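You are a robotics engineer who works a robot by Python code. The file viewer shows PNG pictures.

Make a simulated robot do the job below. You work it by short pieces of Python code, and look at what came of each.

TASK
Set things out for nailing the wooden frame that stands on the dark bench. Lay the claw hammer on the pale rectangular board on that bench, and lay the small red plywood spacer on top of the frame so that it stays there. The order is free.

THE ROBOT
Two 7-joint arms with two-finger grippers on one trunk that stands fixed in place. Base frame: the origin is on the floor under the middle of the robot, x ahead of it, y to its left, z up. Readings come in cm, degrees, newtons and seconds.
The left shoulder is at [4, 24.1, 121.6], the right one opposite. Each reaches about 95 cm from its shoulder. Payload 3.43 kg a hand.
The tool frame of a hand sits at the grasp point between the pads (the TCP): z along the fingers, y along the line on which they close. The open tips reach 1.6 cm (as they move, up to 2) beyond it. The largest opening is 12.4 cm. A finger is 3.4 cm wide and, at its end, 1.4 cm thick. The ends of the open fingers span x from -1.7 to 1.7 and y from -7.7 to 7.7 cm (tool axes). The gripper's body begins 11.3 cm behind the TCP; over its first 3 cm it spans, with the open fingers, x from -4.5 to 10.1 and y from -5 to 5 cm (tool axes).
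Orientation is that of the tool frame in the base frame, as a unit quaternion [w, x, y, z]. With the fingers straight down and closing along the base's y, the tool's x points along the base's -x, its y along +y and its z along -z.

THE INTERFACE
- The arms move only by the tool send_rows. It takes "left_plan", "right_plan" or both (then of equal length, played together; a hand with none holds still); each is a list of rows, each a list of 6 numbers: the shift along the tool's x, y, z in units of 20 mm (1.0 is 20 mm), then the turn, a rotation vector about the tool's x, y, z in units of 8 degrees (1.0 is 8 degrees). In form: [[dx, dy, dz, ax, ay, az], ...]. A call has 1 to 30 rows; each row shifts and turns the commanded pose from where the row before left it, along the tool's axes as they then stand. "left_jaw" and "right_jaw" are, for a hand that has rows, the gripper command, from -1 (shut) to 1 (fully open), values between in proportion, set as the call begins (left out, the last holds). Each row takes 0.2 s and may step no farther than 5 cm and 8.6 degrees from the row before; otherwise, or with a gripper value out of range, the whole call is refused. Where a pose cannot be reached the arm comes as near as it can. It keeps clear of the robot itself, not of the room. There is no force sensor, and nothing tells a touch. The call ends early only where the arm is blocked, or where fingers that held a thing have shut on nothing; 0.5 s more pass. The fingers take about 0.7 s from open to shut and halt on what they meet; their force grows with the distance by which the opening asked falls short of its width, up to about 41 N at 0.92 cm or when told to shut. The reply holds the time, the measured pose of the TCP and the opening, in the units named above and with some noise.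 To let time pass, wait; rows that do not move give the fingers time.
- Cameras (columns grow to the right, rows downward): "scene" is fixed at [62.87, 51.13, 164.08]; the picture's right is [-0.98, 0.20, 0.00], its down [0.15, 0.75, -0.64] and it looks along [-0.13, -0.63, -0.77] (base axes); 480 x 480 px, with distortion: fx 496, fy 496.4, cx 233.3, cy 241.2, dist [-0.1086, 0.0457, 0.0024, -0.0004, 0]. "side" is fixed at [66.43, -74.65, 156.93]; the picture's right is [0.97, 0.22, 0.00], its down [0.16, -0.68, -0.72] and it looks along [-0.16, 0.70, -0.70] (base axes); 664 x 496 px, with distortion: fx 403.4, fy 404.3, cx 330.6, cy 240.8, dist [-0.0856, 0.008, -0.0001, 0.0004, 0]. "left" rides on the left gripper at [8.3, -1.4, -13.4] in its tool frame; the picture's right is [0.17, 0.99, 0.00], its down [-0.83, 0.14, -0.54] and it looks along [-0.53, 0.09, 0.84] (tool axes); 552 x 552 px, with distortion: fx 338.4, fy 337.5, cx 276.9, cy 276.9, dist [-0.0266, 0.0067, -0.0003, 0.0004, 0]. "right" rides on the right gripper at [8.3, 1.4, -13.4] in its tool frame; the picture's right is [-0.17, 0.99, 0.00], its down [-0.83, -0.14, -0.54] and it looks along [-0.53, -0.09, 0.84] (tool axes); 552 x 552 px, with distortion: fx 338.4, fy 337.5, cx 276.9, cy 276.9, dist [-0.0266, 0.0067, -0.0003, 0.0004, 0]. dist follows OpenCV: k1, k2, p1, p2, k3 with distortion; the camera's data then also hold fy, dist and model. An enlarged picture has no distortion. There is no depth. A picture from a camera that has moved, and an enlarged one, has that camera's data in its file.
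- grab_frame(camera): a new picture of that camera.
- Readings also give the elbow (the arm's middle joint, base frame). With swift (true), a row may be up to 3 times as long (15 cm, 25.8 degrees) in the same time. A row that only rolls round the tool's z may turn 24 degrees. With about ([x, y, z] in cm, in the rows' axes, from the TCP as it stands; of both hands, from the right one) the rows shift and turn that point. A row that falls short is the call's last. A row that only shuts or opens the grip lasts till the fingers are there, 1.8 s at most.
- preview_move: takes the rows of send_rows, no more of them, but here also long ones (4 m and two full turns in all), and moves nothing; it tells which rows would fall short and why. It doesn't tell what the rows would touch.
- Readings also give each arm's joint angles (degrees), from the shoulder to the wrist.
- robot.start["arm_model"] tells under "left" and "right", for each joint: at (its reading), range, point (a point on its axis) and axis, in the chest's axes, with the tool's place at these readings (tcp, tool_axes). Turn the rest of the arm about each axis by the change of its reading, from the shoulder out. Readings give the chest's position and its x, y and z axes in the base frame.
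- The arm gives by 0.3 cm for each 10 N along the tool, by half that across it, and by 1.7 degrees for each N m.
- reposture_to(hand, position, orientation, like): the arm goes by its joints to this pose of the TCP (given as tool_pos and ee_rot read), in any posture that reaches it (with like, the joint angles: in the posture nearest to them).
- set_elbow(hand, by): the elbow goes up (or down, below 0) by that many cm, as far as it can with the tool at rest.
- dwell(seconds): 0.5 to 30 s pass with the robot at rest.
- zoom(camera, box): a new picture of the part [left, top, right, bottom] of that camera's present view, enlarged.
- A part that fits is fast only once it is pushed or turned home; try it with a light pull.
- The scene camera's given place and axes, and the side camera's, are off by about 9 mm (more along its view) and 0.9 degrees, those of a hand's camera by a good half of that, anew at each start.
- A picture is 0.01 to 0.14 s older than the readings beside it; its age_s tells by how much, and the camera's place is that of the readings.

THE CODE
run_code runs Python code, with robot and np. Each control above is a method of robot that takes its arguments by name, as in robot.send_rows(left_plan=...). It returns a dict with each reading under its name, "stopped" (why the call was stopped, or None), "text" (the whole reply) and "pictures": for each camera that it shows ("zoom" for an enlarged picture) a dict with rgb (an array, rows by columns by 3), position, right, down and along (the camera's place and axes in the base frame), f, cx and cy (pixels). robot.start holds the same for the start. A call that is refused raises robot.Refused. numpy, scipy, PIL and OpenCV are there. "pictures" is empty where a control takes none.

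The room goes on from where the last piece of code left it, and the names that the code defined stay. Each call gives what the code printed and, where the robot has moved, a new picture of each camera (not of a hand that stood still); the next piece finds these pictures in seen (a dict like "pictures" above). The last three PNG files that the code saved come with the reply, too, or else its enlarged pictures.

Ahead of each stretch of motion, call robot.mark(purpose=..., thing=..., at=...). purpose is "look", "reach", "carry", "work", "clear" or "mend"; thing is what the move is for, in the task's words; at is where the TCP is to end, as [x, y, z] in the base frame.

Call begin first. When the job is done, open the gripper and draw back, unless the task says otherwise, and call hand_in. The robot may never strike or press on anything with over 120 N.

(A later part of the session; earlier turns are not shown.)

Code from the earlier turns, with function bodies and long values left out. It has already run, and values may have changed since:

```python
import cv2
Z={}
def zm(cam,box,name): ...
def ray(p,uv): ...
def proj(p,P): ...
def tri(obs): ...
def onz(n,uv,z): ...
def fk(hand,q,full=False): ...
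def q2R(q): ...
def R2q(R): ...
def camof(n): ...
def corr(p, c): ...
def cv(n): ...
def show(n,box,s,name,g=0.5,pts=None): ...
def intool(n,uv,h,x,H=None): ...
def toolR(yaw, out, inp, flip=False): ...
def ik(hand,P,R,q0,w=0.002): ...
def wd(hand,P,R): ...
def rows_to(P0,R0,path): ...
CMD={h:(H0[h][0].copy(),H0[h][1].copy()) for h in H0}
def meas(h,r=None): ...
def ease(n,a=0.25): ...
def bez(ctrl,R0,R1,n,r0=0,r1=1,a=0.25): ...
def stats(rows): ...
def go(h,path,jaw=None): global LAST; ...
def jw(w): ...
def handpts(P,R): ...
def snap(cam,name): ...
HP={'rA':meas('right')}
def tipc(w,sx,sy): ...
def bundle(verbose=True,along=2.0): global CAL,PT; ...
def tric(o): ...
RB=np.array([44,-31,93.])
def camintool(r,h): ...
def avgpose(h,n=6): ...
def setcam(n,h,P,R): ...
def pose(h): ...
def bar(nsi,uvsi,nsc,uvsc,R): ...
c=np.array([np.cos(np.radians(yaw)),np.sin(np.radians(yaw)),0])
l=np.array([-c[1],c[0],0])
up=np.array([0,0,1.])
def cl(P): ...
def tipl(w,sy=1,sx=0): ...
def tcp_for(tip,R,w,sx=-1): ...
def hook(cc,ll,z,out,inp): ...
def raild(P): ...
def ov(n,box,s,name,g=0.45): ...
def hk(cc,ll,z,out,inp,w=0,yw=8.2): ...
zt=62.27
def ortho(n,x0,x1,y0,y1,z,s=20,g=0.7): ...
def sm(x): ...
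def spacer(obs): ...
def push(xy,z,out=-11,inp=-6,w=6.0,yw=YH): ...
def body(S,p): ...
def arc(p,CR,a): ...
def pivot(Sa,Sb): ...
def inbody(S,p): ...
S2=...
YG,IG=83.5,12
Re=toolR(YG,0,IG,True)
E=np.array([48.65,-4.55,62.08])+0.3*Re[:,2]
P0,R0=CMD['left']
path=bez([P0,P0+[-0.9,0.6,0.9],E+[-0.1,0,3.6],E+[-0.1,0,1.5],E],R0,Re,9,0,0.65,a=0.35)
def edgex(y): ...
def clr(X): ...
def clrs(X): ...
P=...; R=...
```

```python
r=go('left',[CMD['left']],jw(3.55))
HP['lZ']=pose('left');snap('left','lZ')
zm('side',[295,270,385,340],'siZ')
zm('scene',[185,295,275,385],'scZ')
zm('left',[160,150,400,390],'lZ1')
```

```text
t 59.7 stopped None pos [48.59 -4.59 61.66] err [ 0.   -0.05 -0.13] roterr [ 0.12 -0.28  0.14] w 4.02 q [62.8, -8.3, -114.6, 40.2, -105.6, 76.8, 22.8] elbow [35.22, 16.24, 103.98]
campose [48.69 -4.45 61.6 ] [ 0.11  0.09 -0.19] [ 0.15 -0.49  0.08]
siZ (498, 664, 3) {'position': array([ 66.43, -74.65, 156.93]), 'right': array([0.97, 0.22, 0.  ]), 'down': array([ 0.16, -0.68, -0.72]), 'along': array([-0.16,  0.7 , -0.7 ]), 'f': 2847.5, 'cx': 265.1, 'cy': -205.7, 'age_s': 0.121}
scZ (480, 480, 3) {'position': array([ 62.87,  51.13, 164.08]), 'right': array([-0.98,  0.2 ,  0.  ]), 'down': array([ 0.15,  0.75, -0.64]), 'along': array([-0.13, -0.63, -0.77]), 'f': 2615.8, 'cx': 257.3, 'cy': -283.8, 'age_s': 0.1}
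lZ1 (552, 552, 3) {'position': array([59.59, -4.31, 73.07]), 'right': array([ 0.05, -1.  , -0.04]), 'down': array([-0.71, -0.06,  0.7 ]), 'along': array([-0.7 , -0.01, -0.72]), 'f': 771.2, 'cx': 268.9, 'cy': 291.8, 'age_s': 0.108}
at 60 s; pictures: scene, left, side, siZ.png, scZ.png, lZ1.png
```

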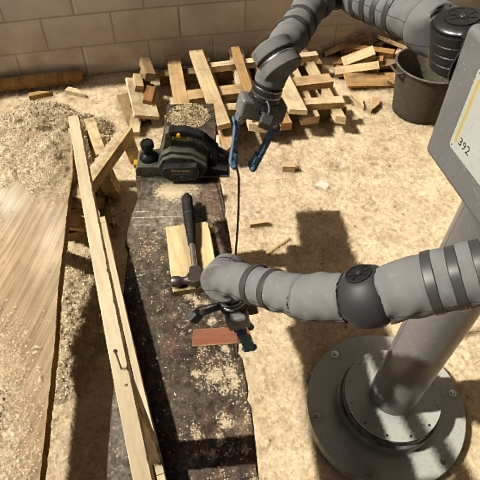

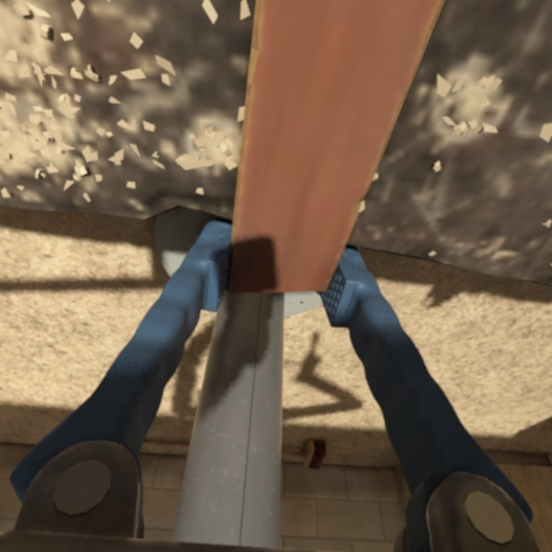

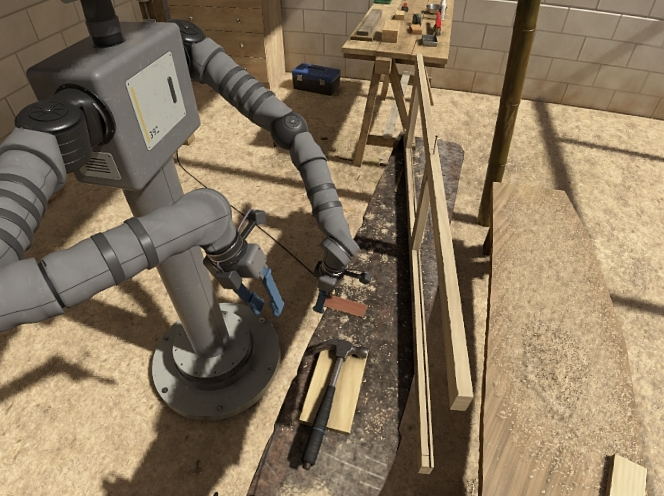

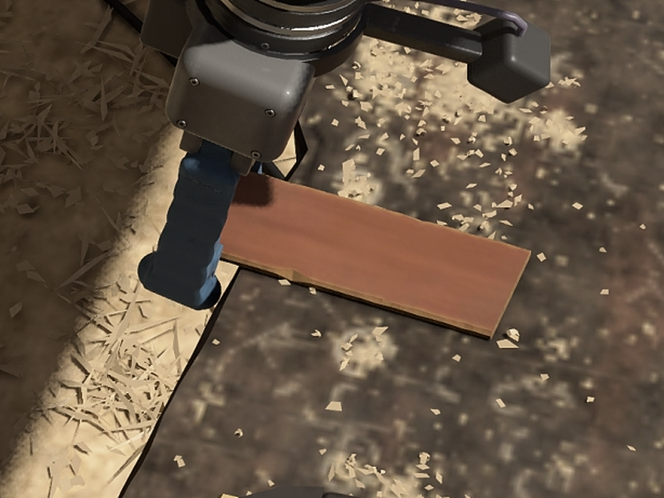

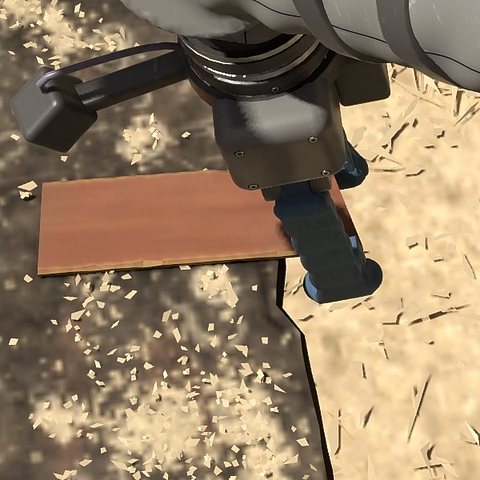

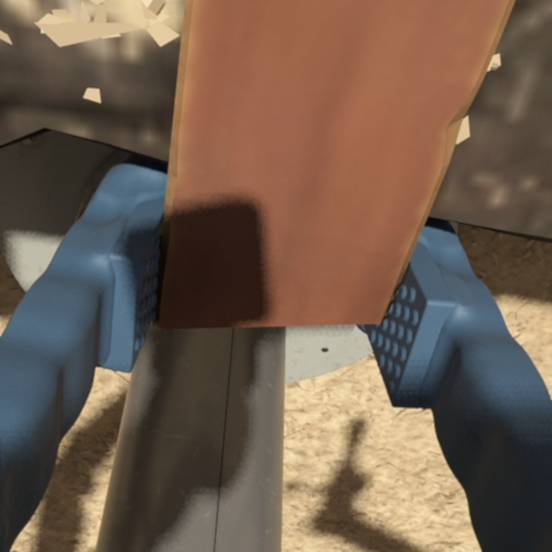

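```python
S3=spacer({'A':dict(siZ=(529,252),scZ=(38,270)),'B':dict(siZ=(492,331),scZ=(42,183)),'C':dict(lZ1=(375,324)),'D':dict(lZ1=(163,328),scZ=(357,250))})
P,R=HP['lZ'];ST=R.T@(np.array([S3[0],S3[1],zt])-P);print('centre in tool',ST,'TCP in body',inbody(S3,P))
robot.mark(purpose='carry',thing='red plywood spacer',at=[70.8,37.0,100.9])
L1=E+[3.0,1.0,7.5]
path=bez([E,E+[-0.4,0,3],E+[-0.6,0,5.5],L1],Re,Re,7,a=0.4)
print([ (p.round(2).tolist(),round(min(clr(p+Re@tipl(4.0,sy,1)) for sy in(-1,1)),2)) for p,_ in path])
r=go('left',path)
HP['la']=pose('left');snap('left','la')
zm('side',[300,255,390,325],'sia')
zm('scene',[175,280,265,370],'sca')
zm('left',[160,150,400,390],'la1')
```

```text
A [[62.0, -4.04], [61.96, -3.99]]
B [[61.17, -8.19], [61.14, -8.28]]
C [[48.1, -6.68]]
D [[47.63, -2.38], [47.96, -2.1]]
spacer [54.78 -5.29 82.81] res 0.20295816641126407
centre in tool [ 5.89  0.15 -1.89] TCP in body [0.07 6.15]
[([48.54, -4.54, 62.16], np.float64(0.44)), ([48.42, -4.54, 63.28], np.float64(0.56)), ([48.44, -4.48, 65.16], np.float64(1.46)), ([49.12, -4.25, 67.12], np.float64(3.07)), ([50.37, -3.89, 68.48], np.float64(4.38)), ([51.27, -3.63, 69.1], np.float64(5.0)), ([51.59, -3.54, 69.29], np.float64(5.18))]
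t 61.7 stopped None pos [51.43 -3.45 69.26] err [-0.16  0.09 -0.03] roterr [ 0.   -0.16  0.04] w 4.02 q [71.8, -3.6, -113.5, 50.1, -104.2, 82.1, 23.6] elbow [38.3, 18.98, 109.03]
campose [51.59 -3.53 69.09] [ 0.    0.02 -0.19] [ 0.19 -0.43  0.03]
sia (498, 664, 3) {'position': array([ 66.43, -74.65, 156.93]), 'right': array([0.97, 0.22, 0.  ]), 'down': array([ 0.16, -0.68, -0.72]), 'along': array([-0.16,  0.7 , -0.7 ]), 'f': 2855.0, 'cx': 229.5, 'cy': -100.3, 'age_s': 0.129}
sca (480, 480, 3) {'position': array([ 62.87,  51.13, 164.08]), 'right': array([-0.98,  0.2 ,  0.  ]), 'down': array([ 0.15,  0.75, -0.64]), 'along': array([-0.13, -0.63, -0.77]), 'f': 2623.3, 'cx': 310.8, 'cy': -205.2, 'age_s': 0.108}
la1 (552, 552, 3) {'position': array([62.5 , -3.4 , 80.56]), 'right': array([ 0.05, -1.  , -0.04]), 'down': array([-0.71, -0.06,  0.7 ]), 'along': array([-0.7 , -0.01, -0.72]), 'f': 771.2, 'cx': 268.9, 'cy': 291.8, 'age_s': 0.116}
at 62 s; pictures: scene, left, side, sia.png, sca.png, la1.png
```

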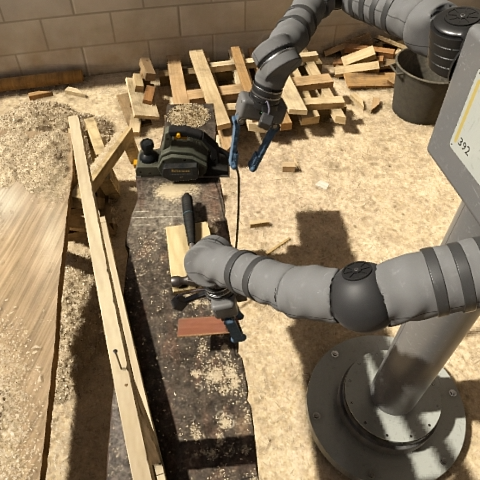

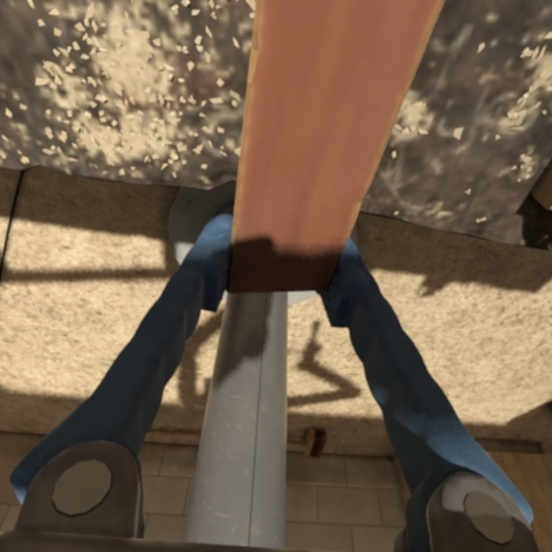

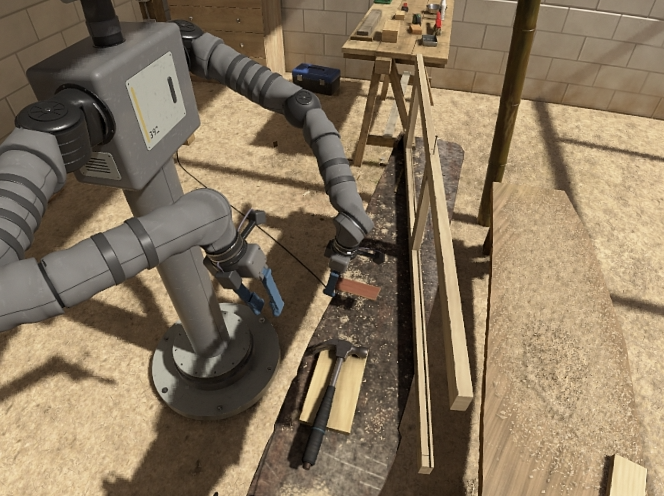

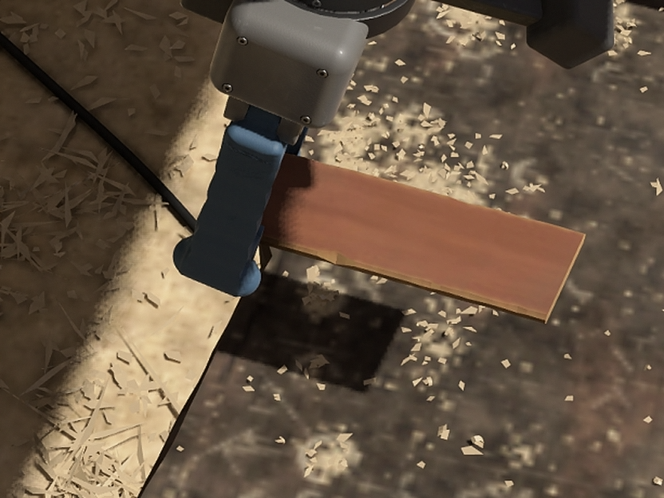

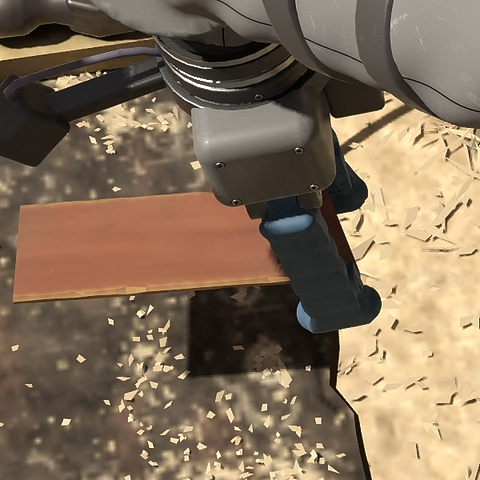

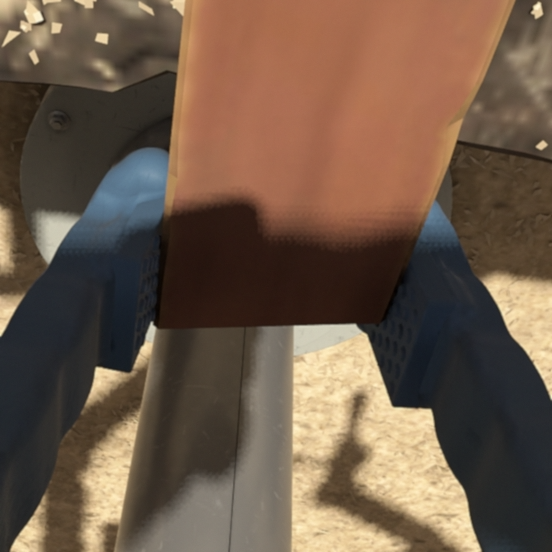

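```python
ZT=100.45
for nm,L in {'far':[('scG',(106,0)),('scG',(191,479)),('lG',(0,353)),('lG',(490,366)),('sc9',(139,0)),('sc9',(224,479)),('si9',(343,200)),('si9',(388,495)),('l4',(0,306)),('l4',(551,321))],
             'near':[('scG',(191,0)),('scG',(283,479)),('lG',(0,325)),('lG',(490,340)),('sc9',(232,0)),('sc9',(324,479)),('si9',(279,200)),('si9',(315,495)),('l4',(0,259)),('l4',(551,275))]}.items():
    for n,uv in L: print(nm,n,cl(onz(cv(n),uv,ZT)))
print('nail',cl(PT['nailfoot']),cl(PT['topendL']),cl(PT['topendR']))
Rt=toolR(7.0,0,IG,True)
# in the grip: underside of the spacer is 0.15 above the measured TCP; spacer centre 6.15 along -l
T=75.0*c+28.0*l+(ZT-0.0)*up
HVT=T+[0,0,3.2]
P0,R0=CMD['left']
path=bez([P0,P0+[5,4,14],np.array([55,30,108.]),HVT+[-9,0,9],HVT+[-1,0,5],HVT],R0,Rt,24,0.03,0.62,a=0.3)
SP=np.array([[x,y,-0.15-x*np.tan(np.radians(IG))] for x in np.linspace(-1.3,12.9,8) for y in(-2.3,2.3)]+[[x,y,2] for x in(-1.7,1.7) for y in(-3.6,3.6)])
def framed(X):
    q=cl(X);d1=np.hypot(max(73.7-q[0],q[0]-76.3,0),max(q[2]-ZT,0))
    nl=PT['nailfoot'];d2=np.linalg.norm([X[0]-nl[0],X[1]-nl[1],max(X[2]-105.9,100-X[2],0)]);return d1,d2
for P,R in path:
    print(P,np.min([framed(X) for X in P+SP@R.T],axis=0),np.min([framed(X) for X in handpts(P,R)[np.r_[0:18,26:34]]],axis=0))
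print(stats(rows_to(P0,R0,path)),wd('left',T,Rt),robot.preview_move(left_plan=rows_to(P0,R0,path+[(T,Rt)]))['text'])
```

```text
far scG [ 76.09  12.15 100.45]
far scG [ 76.09  25.69 100.45]
far lG [ 76.04   7.75 100.45]
far lG [ 76.04  31.42 100.45]
far sc9 [ 76.04   1.03 100.45]
far sc9 [ 76.05  14.66 100.45]
far si9 [ 75.97  15.24 100.45]
far si9 [ 75.98  -1.74 100.45]
far l4 [ 75.93   3.04 100.45]
far l4 [ 75.96  17.88 100.45]
near scG [ 73.74  12.92 100.45]
near scG [ 73.86  26.42 100.45]
near lG [ 73.71   7.65 100.45]
near lG [ 73.84  30.78 100.45]
near sc9 [ 73.71   1.8  100.45]
near sc9 [ 73.82  15.39 100.45]
near si9 [ 73.8   14.99 100.45]
near si9 [ 73.79  -1.99 100.45]
near l4 [ 73.73   3.05 100.45]
near l4 [ 73.78  17.56 100.45]
nail [ 74.67  10.13 100.46] [ 73.66 -54.46 100.43] [ 75.92 -54.43 100.42]
[51.68 -3.47 69.53] [ 9.35 37.84] [ 8.55 21.02]
[51.92 -3.22 70.28] [ 9.08 37.06] [ 8.28 20.59]
[52.29 -2.72 71.49] [ 8.67 35.85] [ 7.83 20.01]
[52.73 -1.89 73.16] [ 8.23 34.48] [ 7.23 19.62]
[53.2  -0.66 75.24] [ 7.82 32.76] [ 6.61 19.12]
[53.69  1.   77.7 ] [ 7.52 30.65] [ 6.06 18.48]
[54.19  3.11 80.51] [ 7.39 28.03] [ 5.67 17.59]
[54.7   5.6  83.52] [ 7.5  25.06] [ 5.51 16.32]
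[55.18  8.19 86.44] [ 7.81 22.11] [ 5.62 14.89]
[55.68 10.85 89.29] [ 8.29 19.26] [ 6.5  13.42]
[56.21 13.59 92.07] [ 8.88 16.67] [ 6.83 12.07]
[56.8  16.38 94.78] [ 9.54 14.45] [ 7.94 10.87]
[57.48 19.22 97.42] [10.22 12.74] [ 9.71 10.07]
[58.3  22.1  99.98] [ 9.66 11.61] [11.76 10.23]
[ 59.3   25.02 102.42] [ 8.34 10.59] [12.89 10.41]
[ 60.58  27.96 104.7 ] [7.01 8.93] [14.2  10.03]
[ 62.29  30.89 106.68] [6.12 6.94] [15.52 10.68]
[ 64.44  33.41 107.93] [5.65 5.58] [16.45 11.69]
[ 66.85  35.16 108.06] [5.3  5.01] [16.57 12.24]
[ 68.95  35.99 107.16] [4.4  4.85] [15.69 11.81]
[ 70.31  36.25 105.86] [3.35 5.04] [14.36 10.6 ]
[ 71.01  36.31 104.69] [2.76 5.15] [13.19  9.6 ]
[ 71.29  36.31 103.92] [2.53 5.02] [12.42  8.98]
[ 71.35  36.31 103.65] [2.46 4.99] [12.15  8.77]
(np.float64(3.9358499126772624), np.float64(7.715366297800821)) 68.4003141487939 every row is in reach
at 62 s; pictures: scene, side
```

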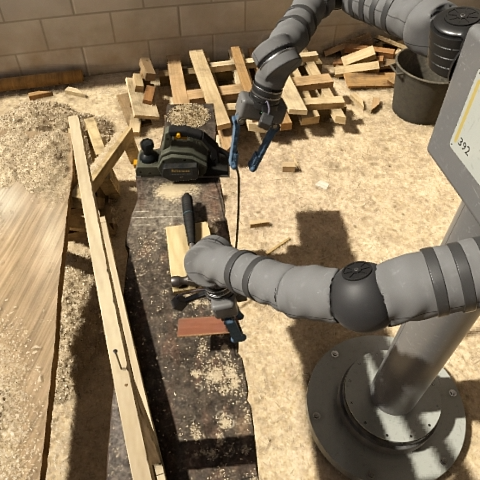

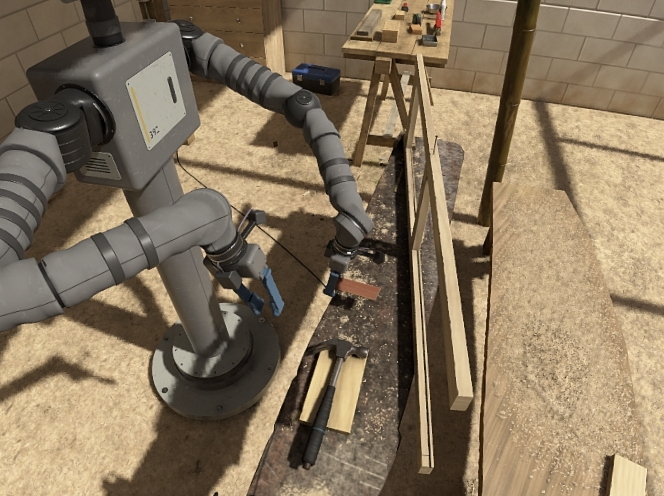

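```python
T=74.93*c+28.0*l+ZT*up;HVT=T+[0,0,3.2]
path=bez([P0,P0+[5,4,14],np.array([55,30,108.]),HVT+[-9,0,9],HVT+[-1,0,5],HVT],R0,Rt,24,0.03,0.62,a=0.3)
robot.mark(purpose='carry',thing='red plywood spacer',at=[float(v) for v in T])
r=go('left',path)
HP['lb']=pose('left');snap('left','lb')
zm('side',[390,85,480,165],'sib')
zm('scene',[70,350,200,480],'scb')
zm('left',[160,150,400,390],'lb1')
```

```text
t 66.8 stopped None pos [ 70.96  36.4  103.71] err [-0.32  0.1   0.06] roterr [ 0.3 -0.3 -0.1] w 4.02 q [105.9, 20.3, -127.6, 37.4, -100.9, 105.9, -105.5] elbow [38.72, 34.44, 129.19]
campose [ 71.17  36.28 103.7 ] [-0.11 -0.02  0.05] [ 0.02 -0.32  0.04]
sib (498, 664, 3) {'position': array([ 66.43, -74.65, 156.93]), 'right': array([0.97, 0.22, 0.  ]), 'down': array([ 0.16, -0.68, -0.72]), 'along': array([-0.16,  0.7 , -0.7 ]), 'f': 2408.4, 'cx': -303.5, 'cy': 951.4, 'age_s': 0.122}
scb (480, 480, 3) {'position': array([ 62.87,  51.13, 164.08]), 'right': array([-0.98,  0.2 ,  0.  ]), 'down': array([ 0.15,  0.75, -0.64]), 'along': array([-0.13, -0.63, -0.77]), 'f': 1743.3, 'cx': 594.5, 'cy': -383.7, 'age_s': 0.102}
lb1 (552, 552, 3) {'position': array([ 73.83,  25.63, 115.09]), 'right': array([-0.96, -0.28, -0.04]), 'down': array([-0.23,  0.68,  0.7 ]), 'along': array([-0.17,  0.68, -0.71]), 'f': 771.2, 'cx': 268.9, 'cy': 291.8, 'age_s': 0.11}
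at 67 s; pictures: scene, left, side, sib.png, scb.png, lb1.png
```

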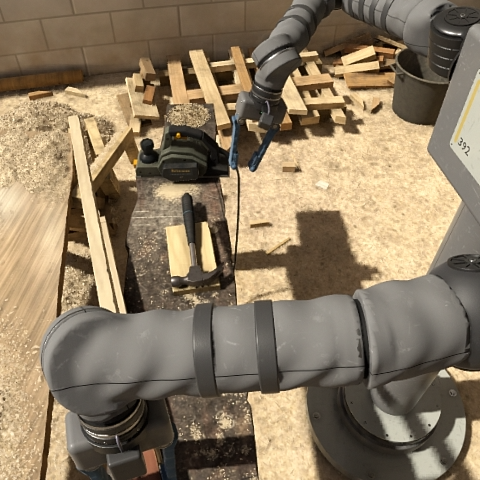

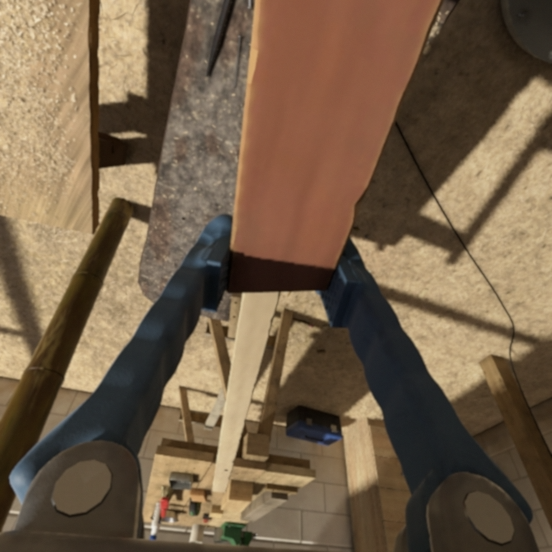

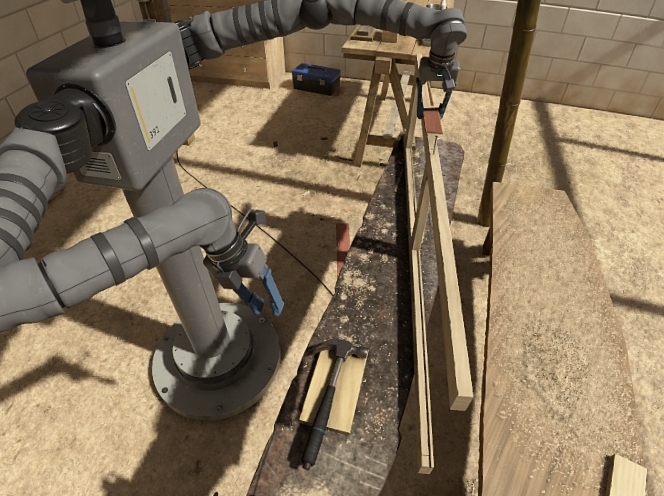

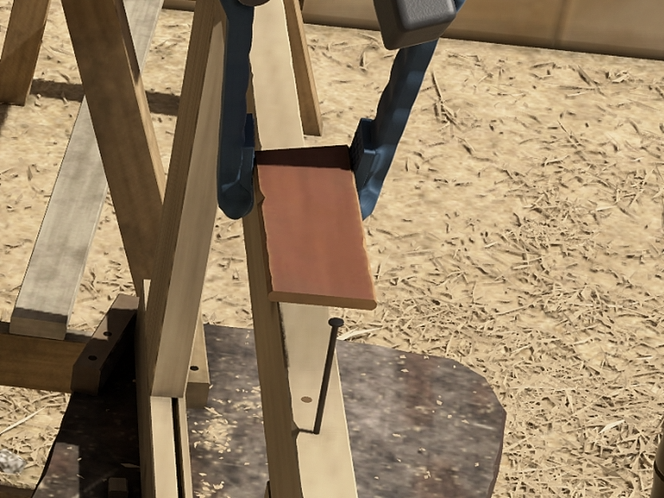

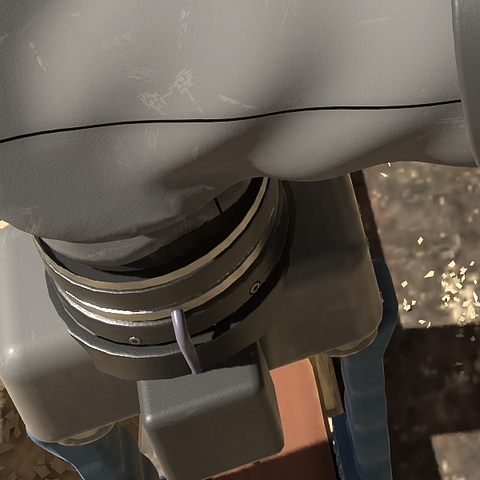

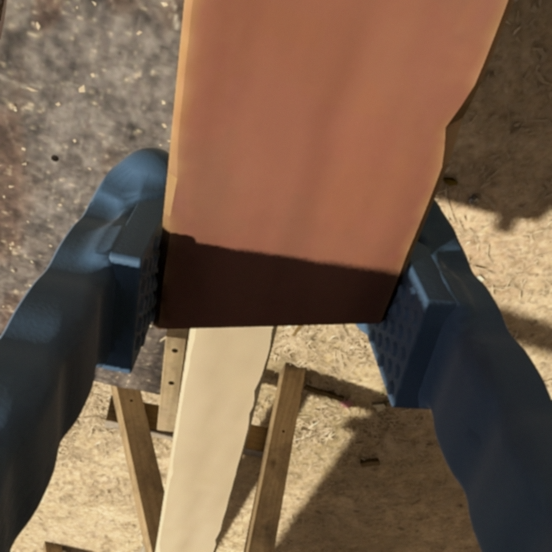

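```python
P,R=HP['lb'];Pz,Rz=HP['lZ']
M={'A':(2.19,-6.95),'B':(-2.19,-6.65),'C':(-2.19,6.25),'D':(2.19,7.45)}
TL={k:Rz.T@(np.array([*body(S3,m),zt])-Pz) for k,m in M.items()}
for k,uv in dict(A=(374,299),B=(273,291),C=(256,151),D=(347,146)).items():
    X=P+R@TL[k];o,d=ray(cv('sib'),uv);Y=o+d*((X-o)@l)/(d@l)
    print(k,cl(X),proj(cv('sib'),X),uv,'seen at',cl(Y))
for uv in[(189,330),(157,550),(272,330),(214,550)]:print(cl(onz(cv('lb1'),uv,ZT)))
for uv in[(214,505),(223,505)]:print(cl(onz(cv('lb'),uv,ZT)))
for uv in[(281,310),(294,440),(336,350),(351,450),(258,100),(299,100)]:print('side',cl(onz(cv('sib'),uv,ZT)))
```

```text
A [ 76.88  14.89 104.27] [375.83 298.84] (374, 299) seen at [ 76.8   14.89 104.26]
B [ 72.5   15.2  104.27] [272.59 289.54] (273, 291) seen at [ 72.53  15.2  104.19]
C [ 72.55  28.1  104.37] [257.6  150.85] (256, 151) seen at [ 72.48  28.1  104.35]
D [ 76.94  29.28 104.39] [349.98 143.86] (347, 146) seen at [ 76.82  29.28 104.27]
[ 76.21  33.62 100.45]
[ 76.18  46.92 100.45]
[ 73.92  33.14 100.45]
[ 73.94  46.37 100.45]
[ 75.6   95.54 100.45]
[ 73.89  94.88 100.45]
side [ 73.83  20.38 100.45]
side [ 73.69   9.4  100.45]
side [ 76.06  17.09 100.45]
side [ 76.05   8.88 100.45]
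side [ 73.98  42.13 100.45]
side [ 76.12  42.37 100.45]
at 67 s; pictures: none, as the robot has not moved
```

```python
P0=CMD['left'][0];T=P0+0.27*c-3.33*up
Rt2=toolR(7.2,-0.2,IG,True)
robot.mark(purpose='carry',thing='red plywood spacer',at=[float(v) for v in T])
path=[(P0+0.27*c*min(1,2.5*u)-3.33*u*up,Rt2) for u in [.12,.36,.6,.78,.9,.97,1]]
r=go('left',path)
HP['lc']=pose('left');snap('left','lc')
zm('side',[390,85,480,165],'sic')
zm('left',[160,150,400,390],'lc1')
zm('side',[405,105,465,150],'sic2')
```

```text
t 68.5 stopped None pos [ 71.56  36.37 100.36] err [0.01 0.04 0.04] roterr [ 0.17 -0.5  -0.34] w 4.02 q [102.7, 20.2, -126.6, 36.7, -100.6, 102.6, -103.5] elbow [38.69, 34.49, 127.63]
campose [ 71.53  36.21 100.3 ] [-0.01 -0.12 -0.02] [-0.01 -0.54 -0.37]
sic (498, 664, 3) {'position': array([ 66.43, -74.65, 156.93]), 'right': array([0.97, 0.22, 0.  ]), 'down': array([ 0.16, -0.68, -0.72]), 'along': array([-0.16,  0.7 , -0.7 ]), 'f': 2408.4, 'cx': -303.5, 'cy': 951.4, 'age_s': 0.131}
lc1 (552, 552, 3) {'position': array([ 74.16,  25.56, 111.7 ]), 'right': array([-0.96, -0.28, -0.04]), 'down': array([-0.22,  0.68,  0.7 ]), 'along': array([-0.17,  0.68, -0.71]), 'f': 771.2, 'cx': 268.9, 'cy': 291.8, 'age_s': 0.119}
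sic2 (498, 664, 3) {'position': array([ 66.43, -74.65, 156.93]), 'right': array([0.97, 0.22, 0.  ]), 'down': array([ 0.16, -0.68, -0.72]), 'along': array([-0.16,  0.7 , -0.7 ]), 'f': 4279.6, 'cx': -791.8, 'cy': 1465.6, 'age_s': 0.131}
at 68 s; pictures: scene, left, side, sic.png, lc1.png, sic2.png
```

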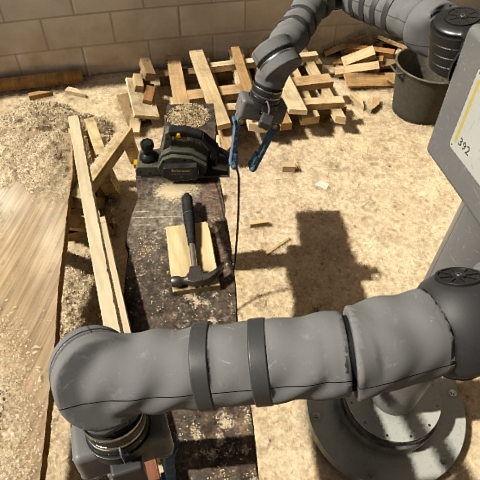

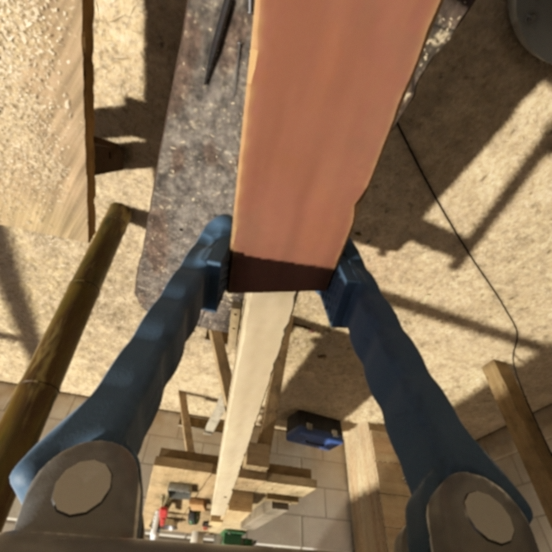

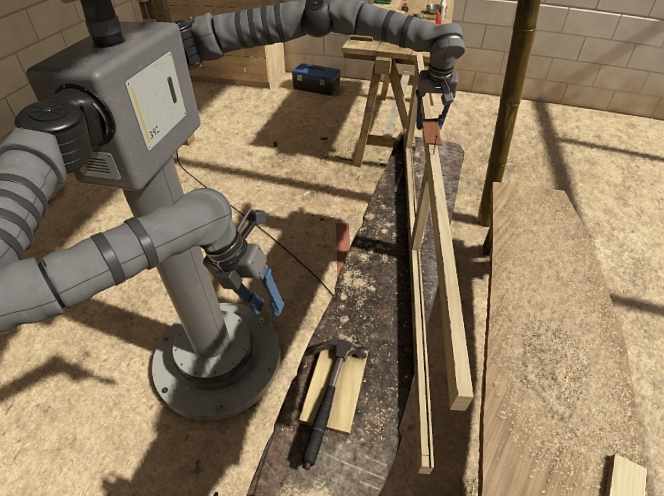

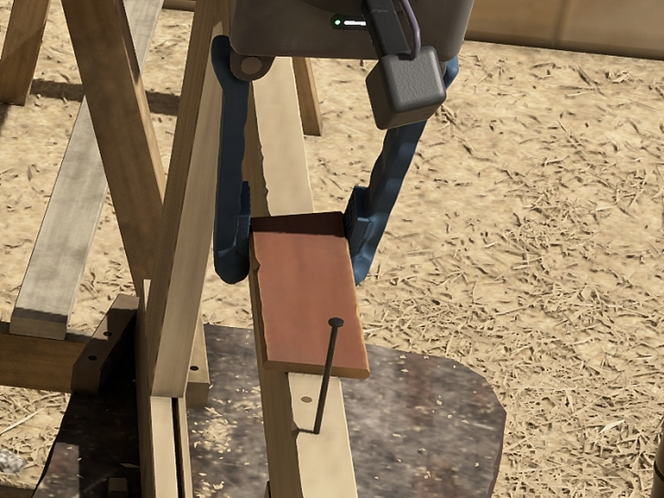

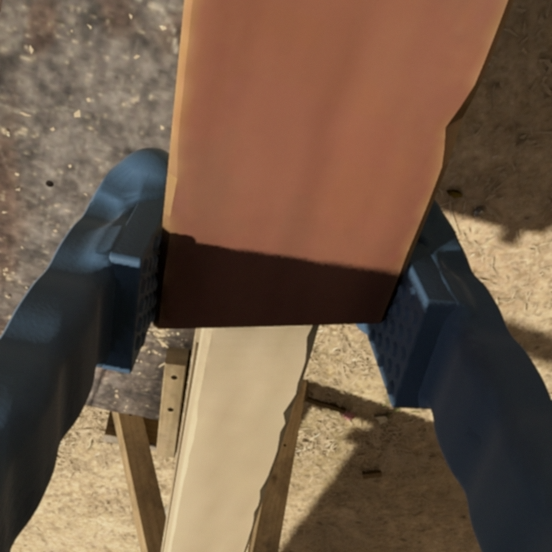

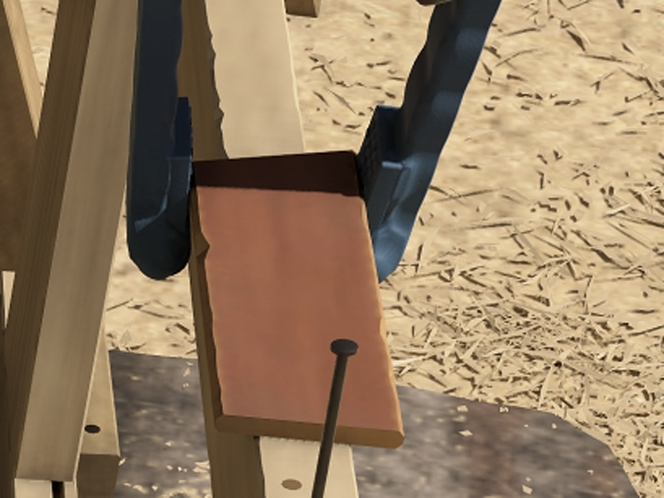

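```python
for k,uv in dict(A=(400,432),B=(221,415),C=(195,162),D=(354,152)).items():print(k,cl(onz(cv('sic2'),uv,ZT+.52)))
for uv in[(198,332),(316,330)]:print('rail',cl(onz(cv('lc1'),uv,ZT)))
for uv in[(157,327),(384,322)]:print('spacer',cl(onz(cv('lc1'),uv,ZT+.45)))
LB=np.array([50,33,113.])
P0=CMD['left'][0]
path=bez([P0,P0+[0,0,6],P0+[0,0,10],P0+[-4,0,13],LB],Rt2,Rt2,13,a=0.35)
print(np.array([cl(p) for p,_ in path]),stats(rows_to(*CMD['left'],path)))
t=robot.preview_move(left_plan=rows_to(*CMD['left'],path))['text'];print(t)
if t.startswith('every'):
    robot.mark(purpose='clear',thing='red plywood spacer',at=[float(v) for v in LB])
    r=go('left',[CMD['left']],1)
    r=go('left',path)
    zm('side',[405,105,465,150],'sid')
    zm('scene',[80,370,190,480],'scd')
```

```text
A [ 77.13  14.64 100.97]
B [ 72.77  14.95 100.97]
C [ 72.83  28.11 100.97]
D [ 77.16  29.17 100.97]
rail [ 76.37  29.75 100.45]
rail [ 73.9   29.16 100.45]
spacer [ 77.23  29.27 100.9 ]
spacer [ 72.71  28.17 100.9 ]
[[ 75.2   28.   100.71]
 [ 75.2   28.   101.87]
 [ 75.13  28.01 103.81]
 [ 74.73  28.03 106.49]
 [ 72.99  28.06 109.48]
 [ 69.98  28.02 111.28]
 [ 66.58  27.91 112.22]
 [ 63.09  27.75 112.71]
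 [ 59.61  27.55 112.94]
 [ 56.9   27.38 113.01]
 [ 54.96  27.24 113.02]
 [ 53.8   27.16 113.01]
 [ 53.41  27.13 113.  ]] (np.float64(3.5314738798638072), np.float64(2.1351746598530734e-15))
every row is in reach
t 69.6 stopped None pos [ 71.45  36.22 100.32] err [-0.1  -0.11 -0.  ] roterr [ 0.25 -0.45 -0.01] w 12.37 q [102.7, 20.2, -126.6, 36.7, -100.6, 102.7, -103.2] elbow [38.69, 34.49, 127.63]
t 72.6 stopped None pos [ 49.84  33.07 113.  ] err [-0.16  0.07  0.  ] roterr [-0.   -0.39 -0.  ] w 12.37 q [132.2, 47.8, -122.9, 101.9, -109.9, 116.4, -76.8] elbow [24.93, 49.32, 137.97]
sid (498, 664, 3) {'position': array([ 66.43, -74.65, 156.93]), 'right': array([0.97, 0.22, 0.  ]), 'down': array([ 0.16, -0.68, -0.72]), 'along': array([-0.16,  0.7 , -0.7 ]), 'f': 4279.6, 'cx': -791.8, 'cy': 1465.6, 'age_s': 0.129}
scd (480, 480, 3) {'position': array([ 62.87,  51.13, 164.08]), 'right': array([-0.98,  0.2 ,  0.  ]), 'down': array([ 0.15,  0.75, -0.64]), 'along': array([-0.13, -0.63, -0.77]), 'f': 2052.3, 'cx': 656.7, 'cy': -535.8, 'age_s': 0.109}
at 73 s; pictures: scene, left, side, sid.png, scd.png
```

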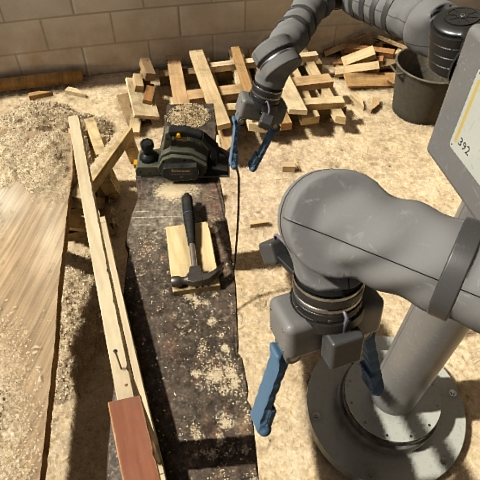

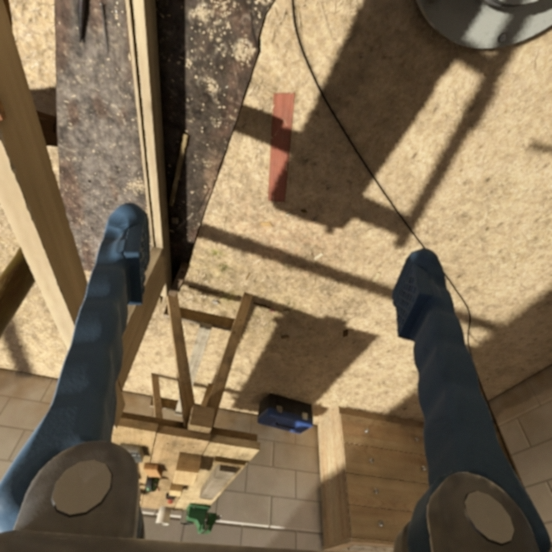

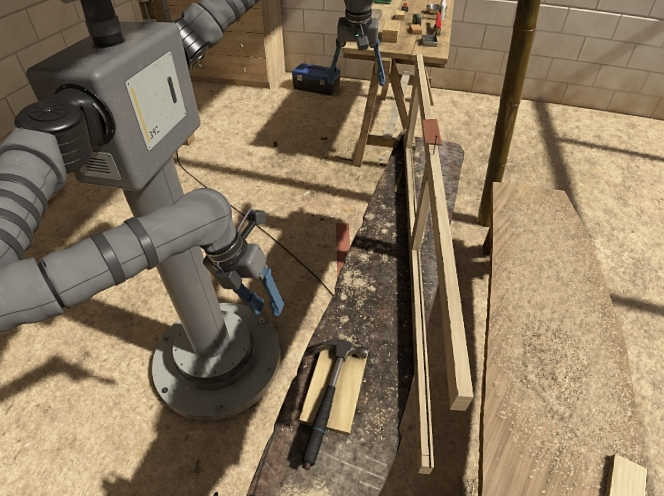

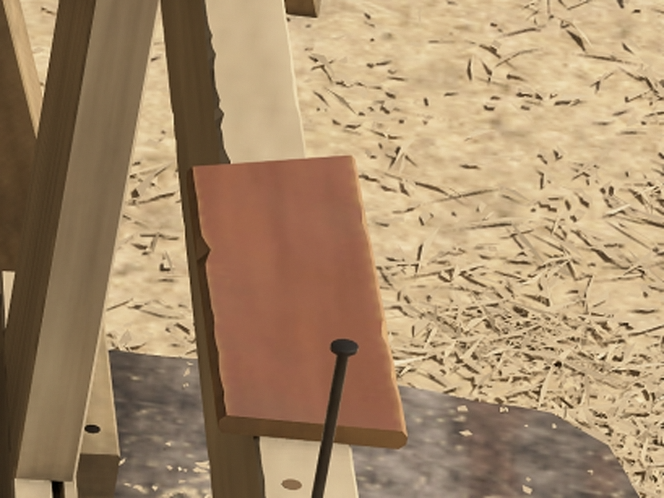

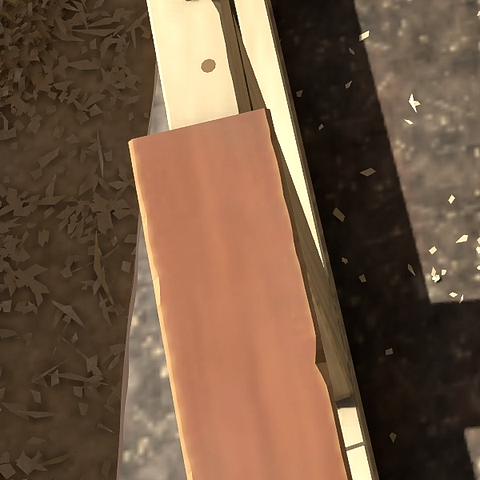

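```python
robot.mark(purpose='clear',thing='claw hammer',at=[float(v) for v in RB])
r=go('right',[CMD['right']],1)
zm('side',[405,105,465,150],'sie')
zm('side',[270,320,420,490],'sif')
zm('scene',[130,160,270,300],'scf')
for a,b in[('sid','sie'),('siF','sif')]:
    g=[cv2.cvtColor(Z[n]['rgb'],cv2.COLOR_RGB2GRAY).astype(np.float32)[50:460,180:420] for n in(a,b)];print(a,b,'shift px',cv2.phaseCorrelate(*g)[0])
X=np.array([cl(onz(cv('sie'),uv,ZT+.52)) for uv in[(402,432),(225,416),(194,166),(351,156)]]);print('spacer centre across rail',X.mean(0)[0],'rail 73.7 to 76.1')
```

```text
t 74.2 stopped None pos [ 44.08 -31.    92.92] err [ 0.08  0.   -0.08] roterr [-0.11  0.06 -0.01] w 12.34 q [76.4, 75.3, -84.8, 130.9, -133.8, 86.8, -55.1] elbow [15.98, -58.76, 118.99]
sie (498, 664, 3) {'position': array([ 66.43, -74.65, 156.93]), 'right': array([0.97, 0.22, 0.  ]), 'down': array([ 0.16, -0.68, -0.72]), 'along': array([-0.16,  0.7 , -0.7 ]), 'f': 4279.6, 'cx': -791.8, 'cy': 1465.6, 'age_s': 0.122}
sif (498, 664, 3) {'position': array([ 66.43, -74.65, 156.93]), 'right': array([0.97, 0.22, 0.  ]), 'down': array([ 0.16, -0.68, -0.72]), 'along': array([-0.16,  0.7 , -0.7 ]), 'f': 1121.5, 'cx': 290.2, 'cy': -220.5, 'age_s': 0.122}
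scf (480, 480, 3) {'position': array([ 62.87,  51.13, 164.08]), 'right': array([-0.98,  0.2 ,  0.  ]), 'down': array([ 0.15,  0.75, -0.64]), 'along': array([-0.13, -0.63, -0.77]), 'f': 1688.6, 'cx': 354.4, 'cy': 278.9, 'age_s': 0.102}
sid sie shift px (-0.002134758252950064, -0.0012068809756442533)
siF sif shift px (-0.0010364991991451689, 0.0007935635047147116)
spacer centre across rail 74.97247625233038 rail 73.7 to 76.1
at 74 s; pictures: scene, right, side, sie.png, sif.png, scf.png
```

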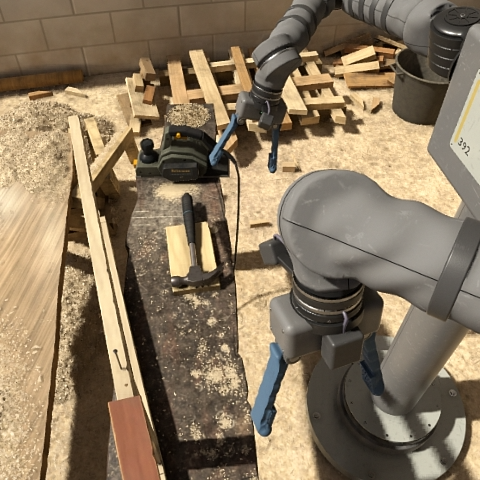

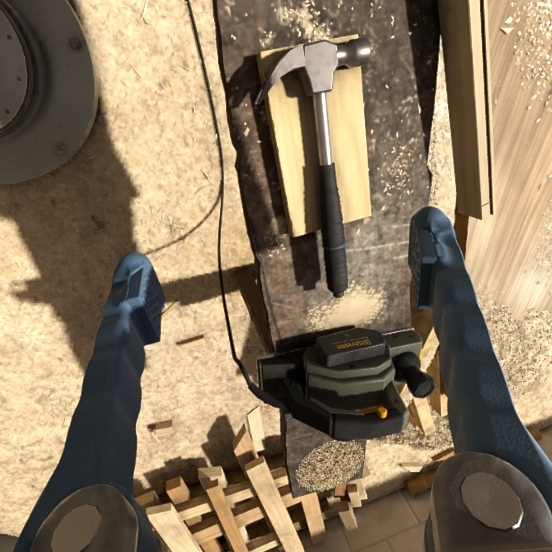

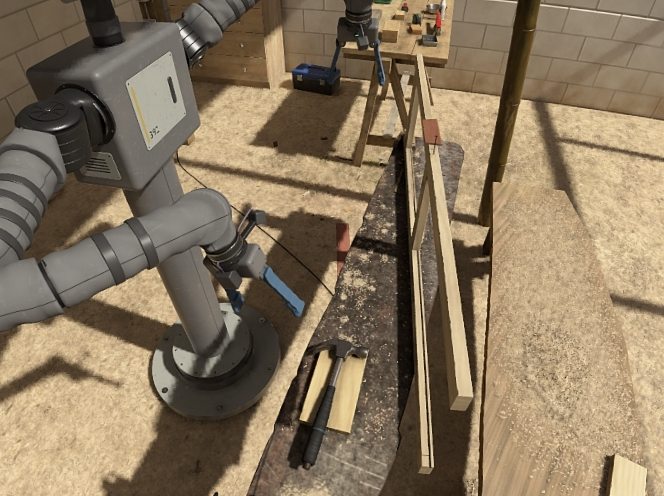

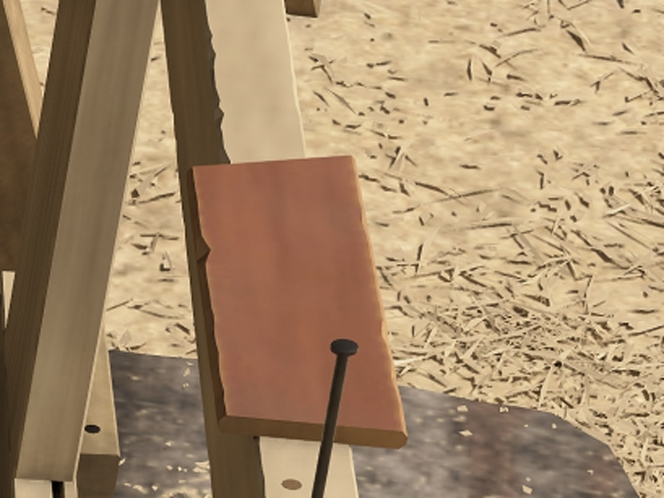

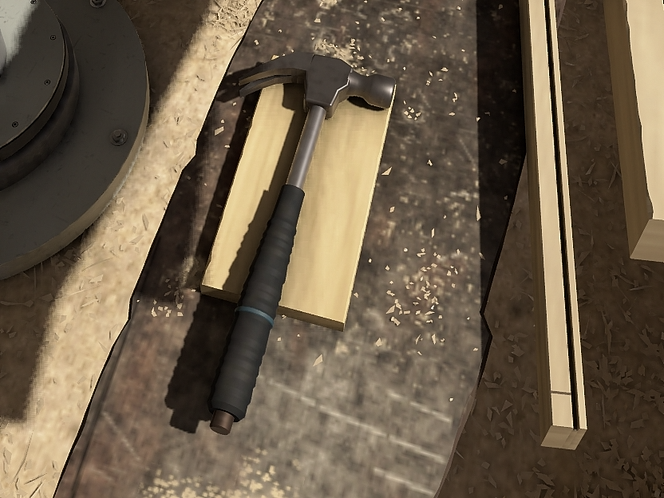

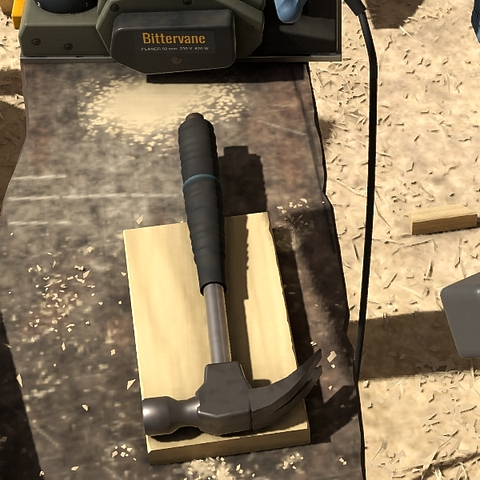

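Request:
hand_in()

```text
Handed in.
```

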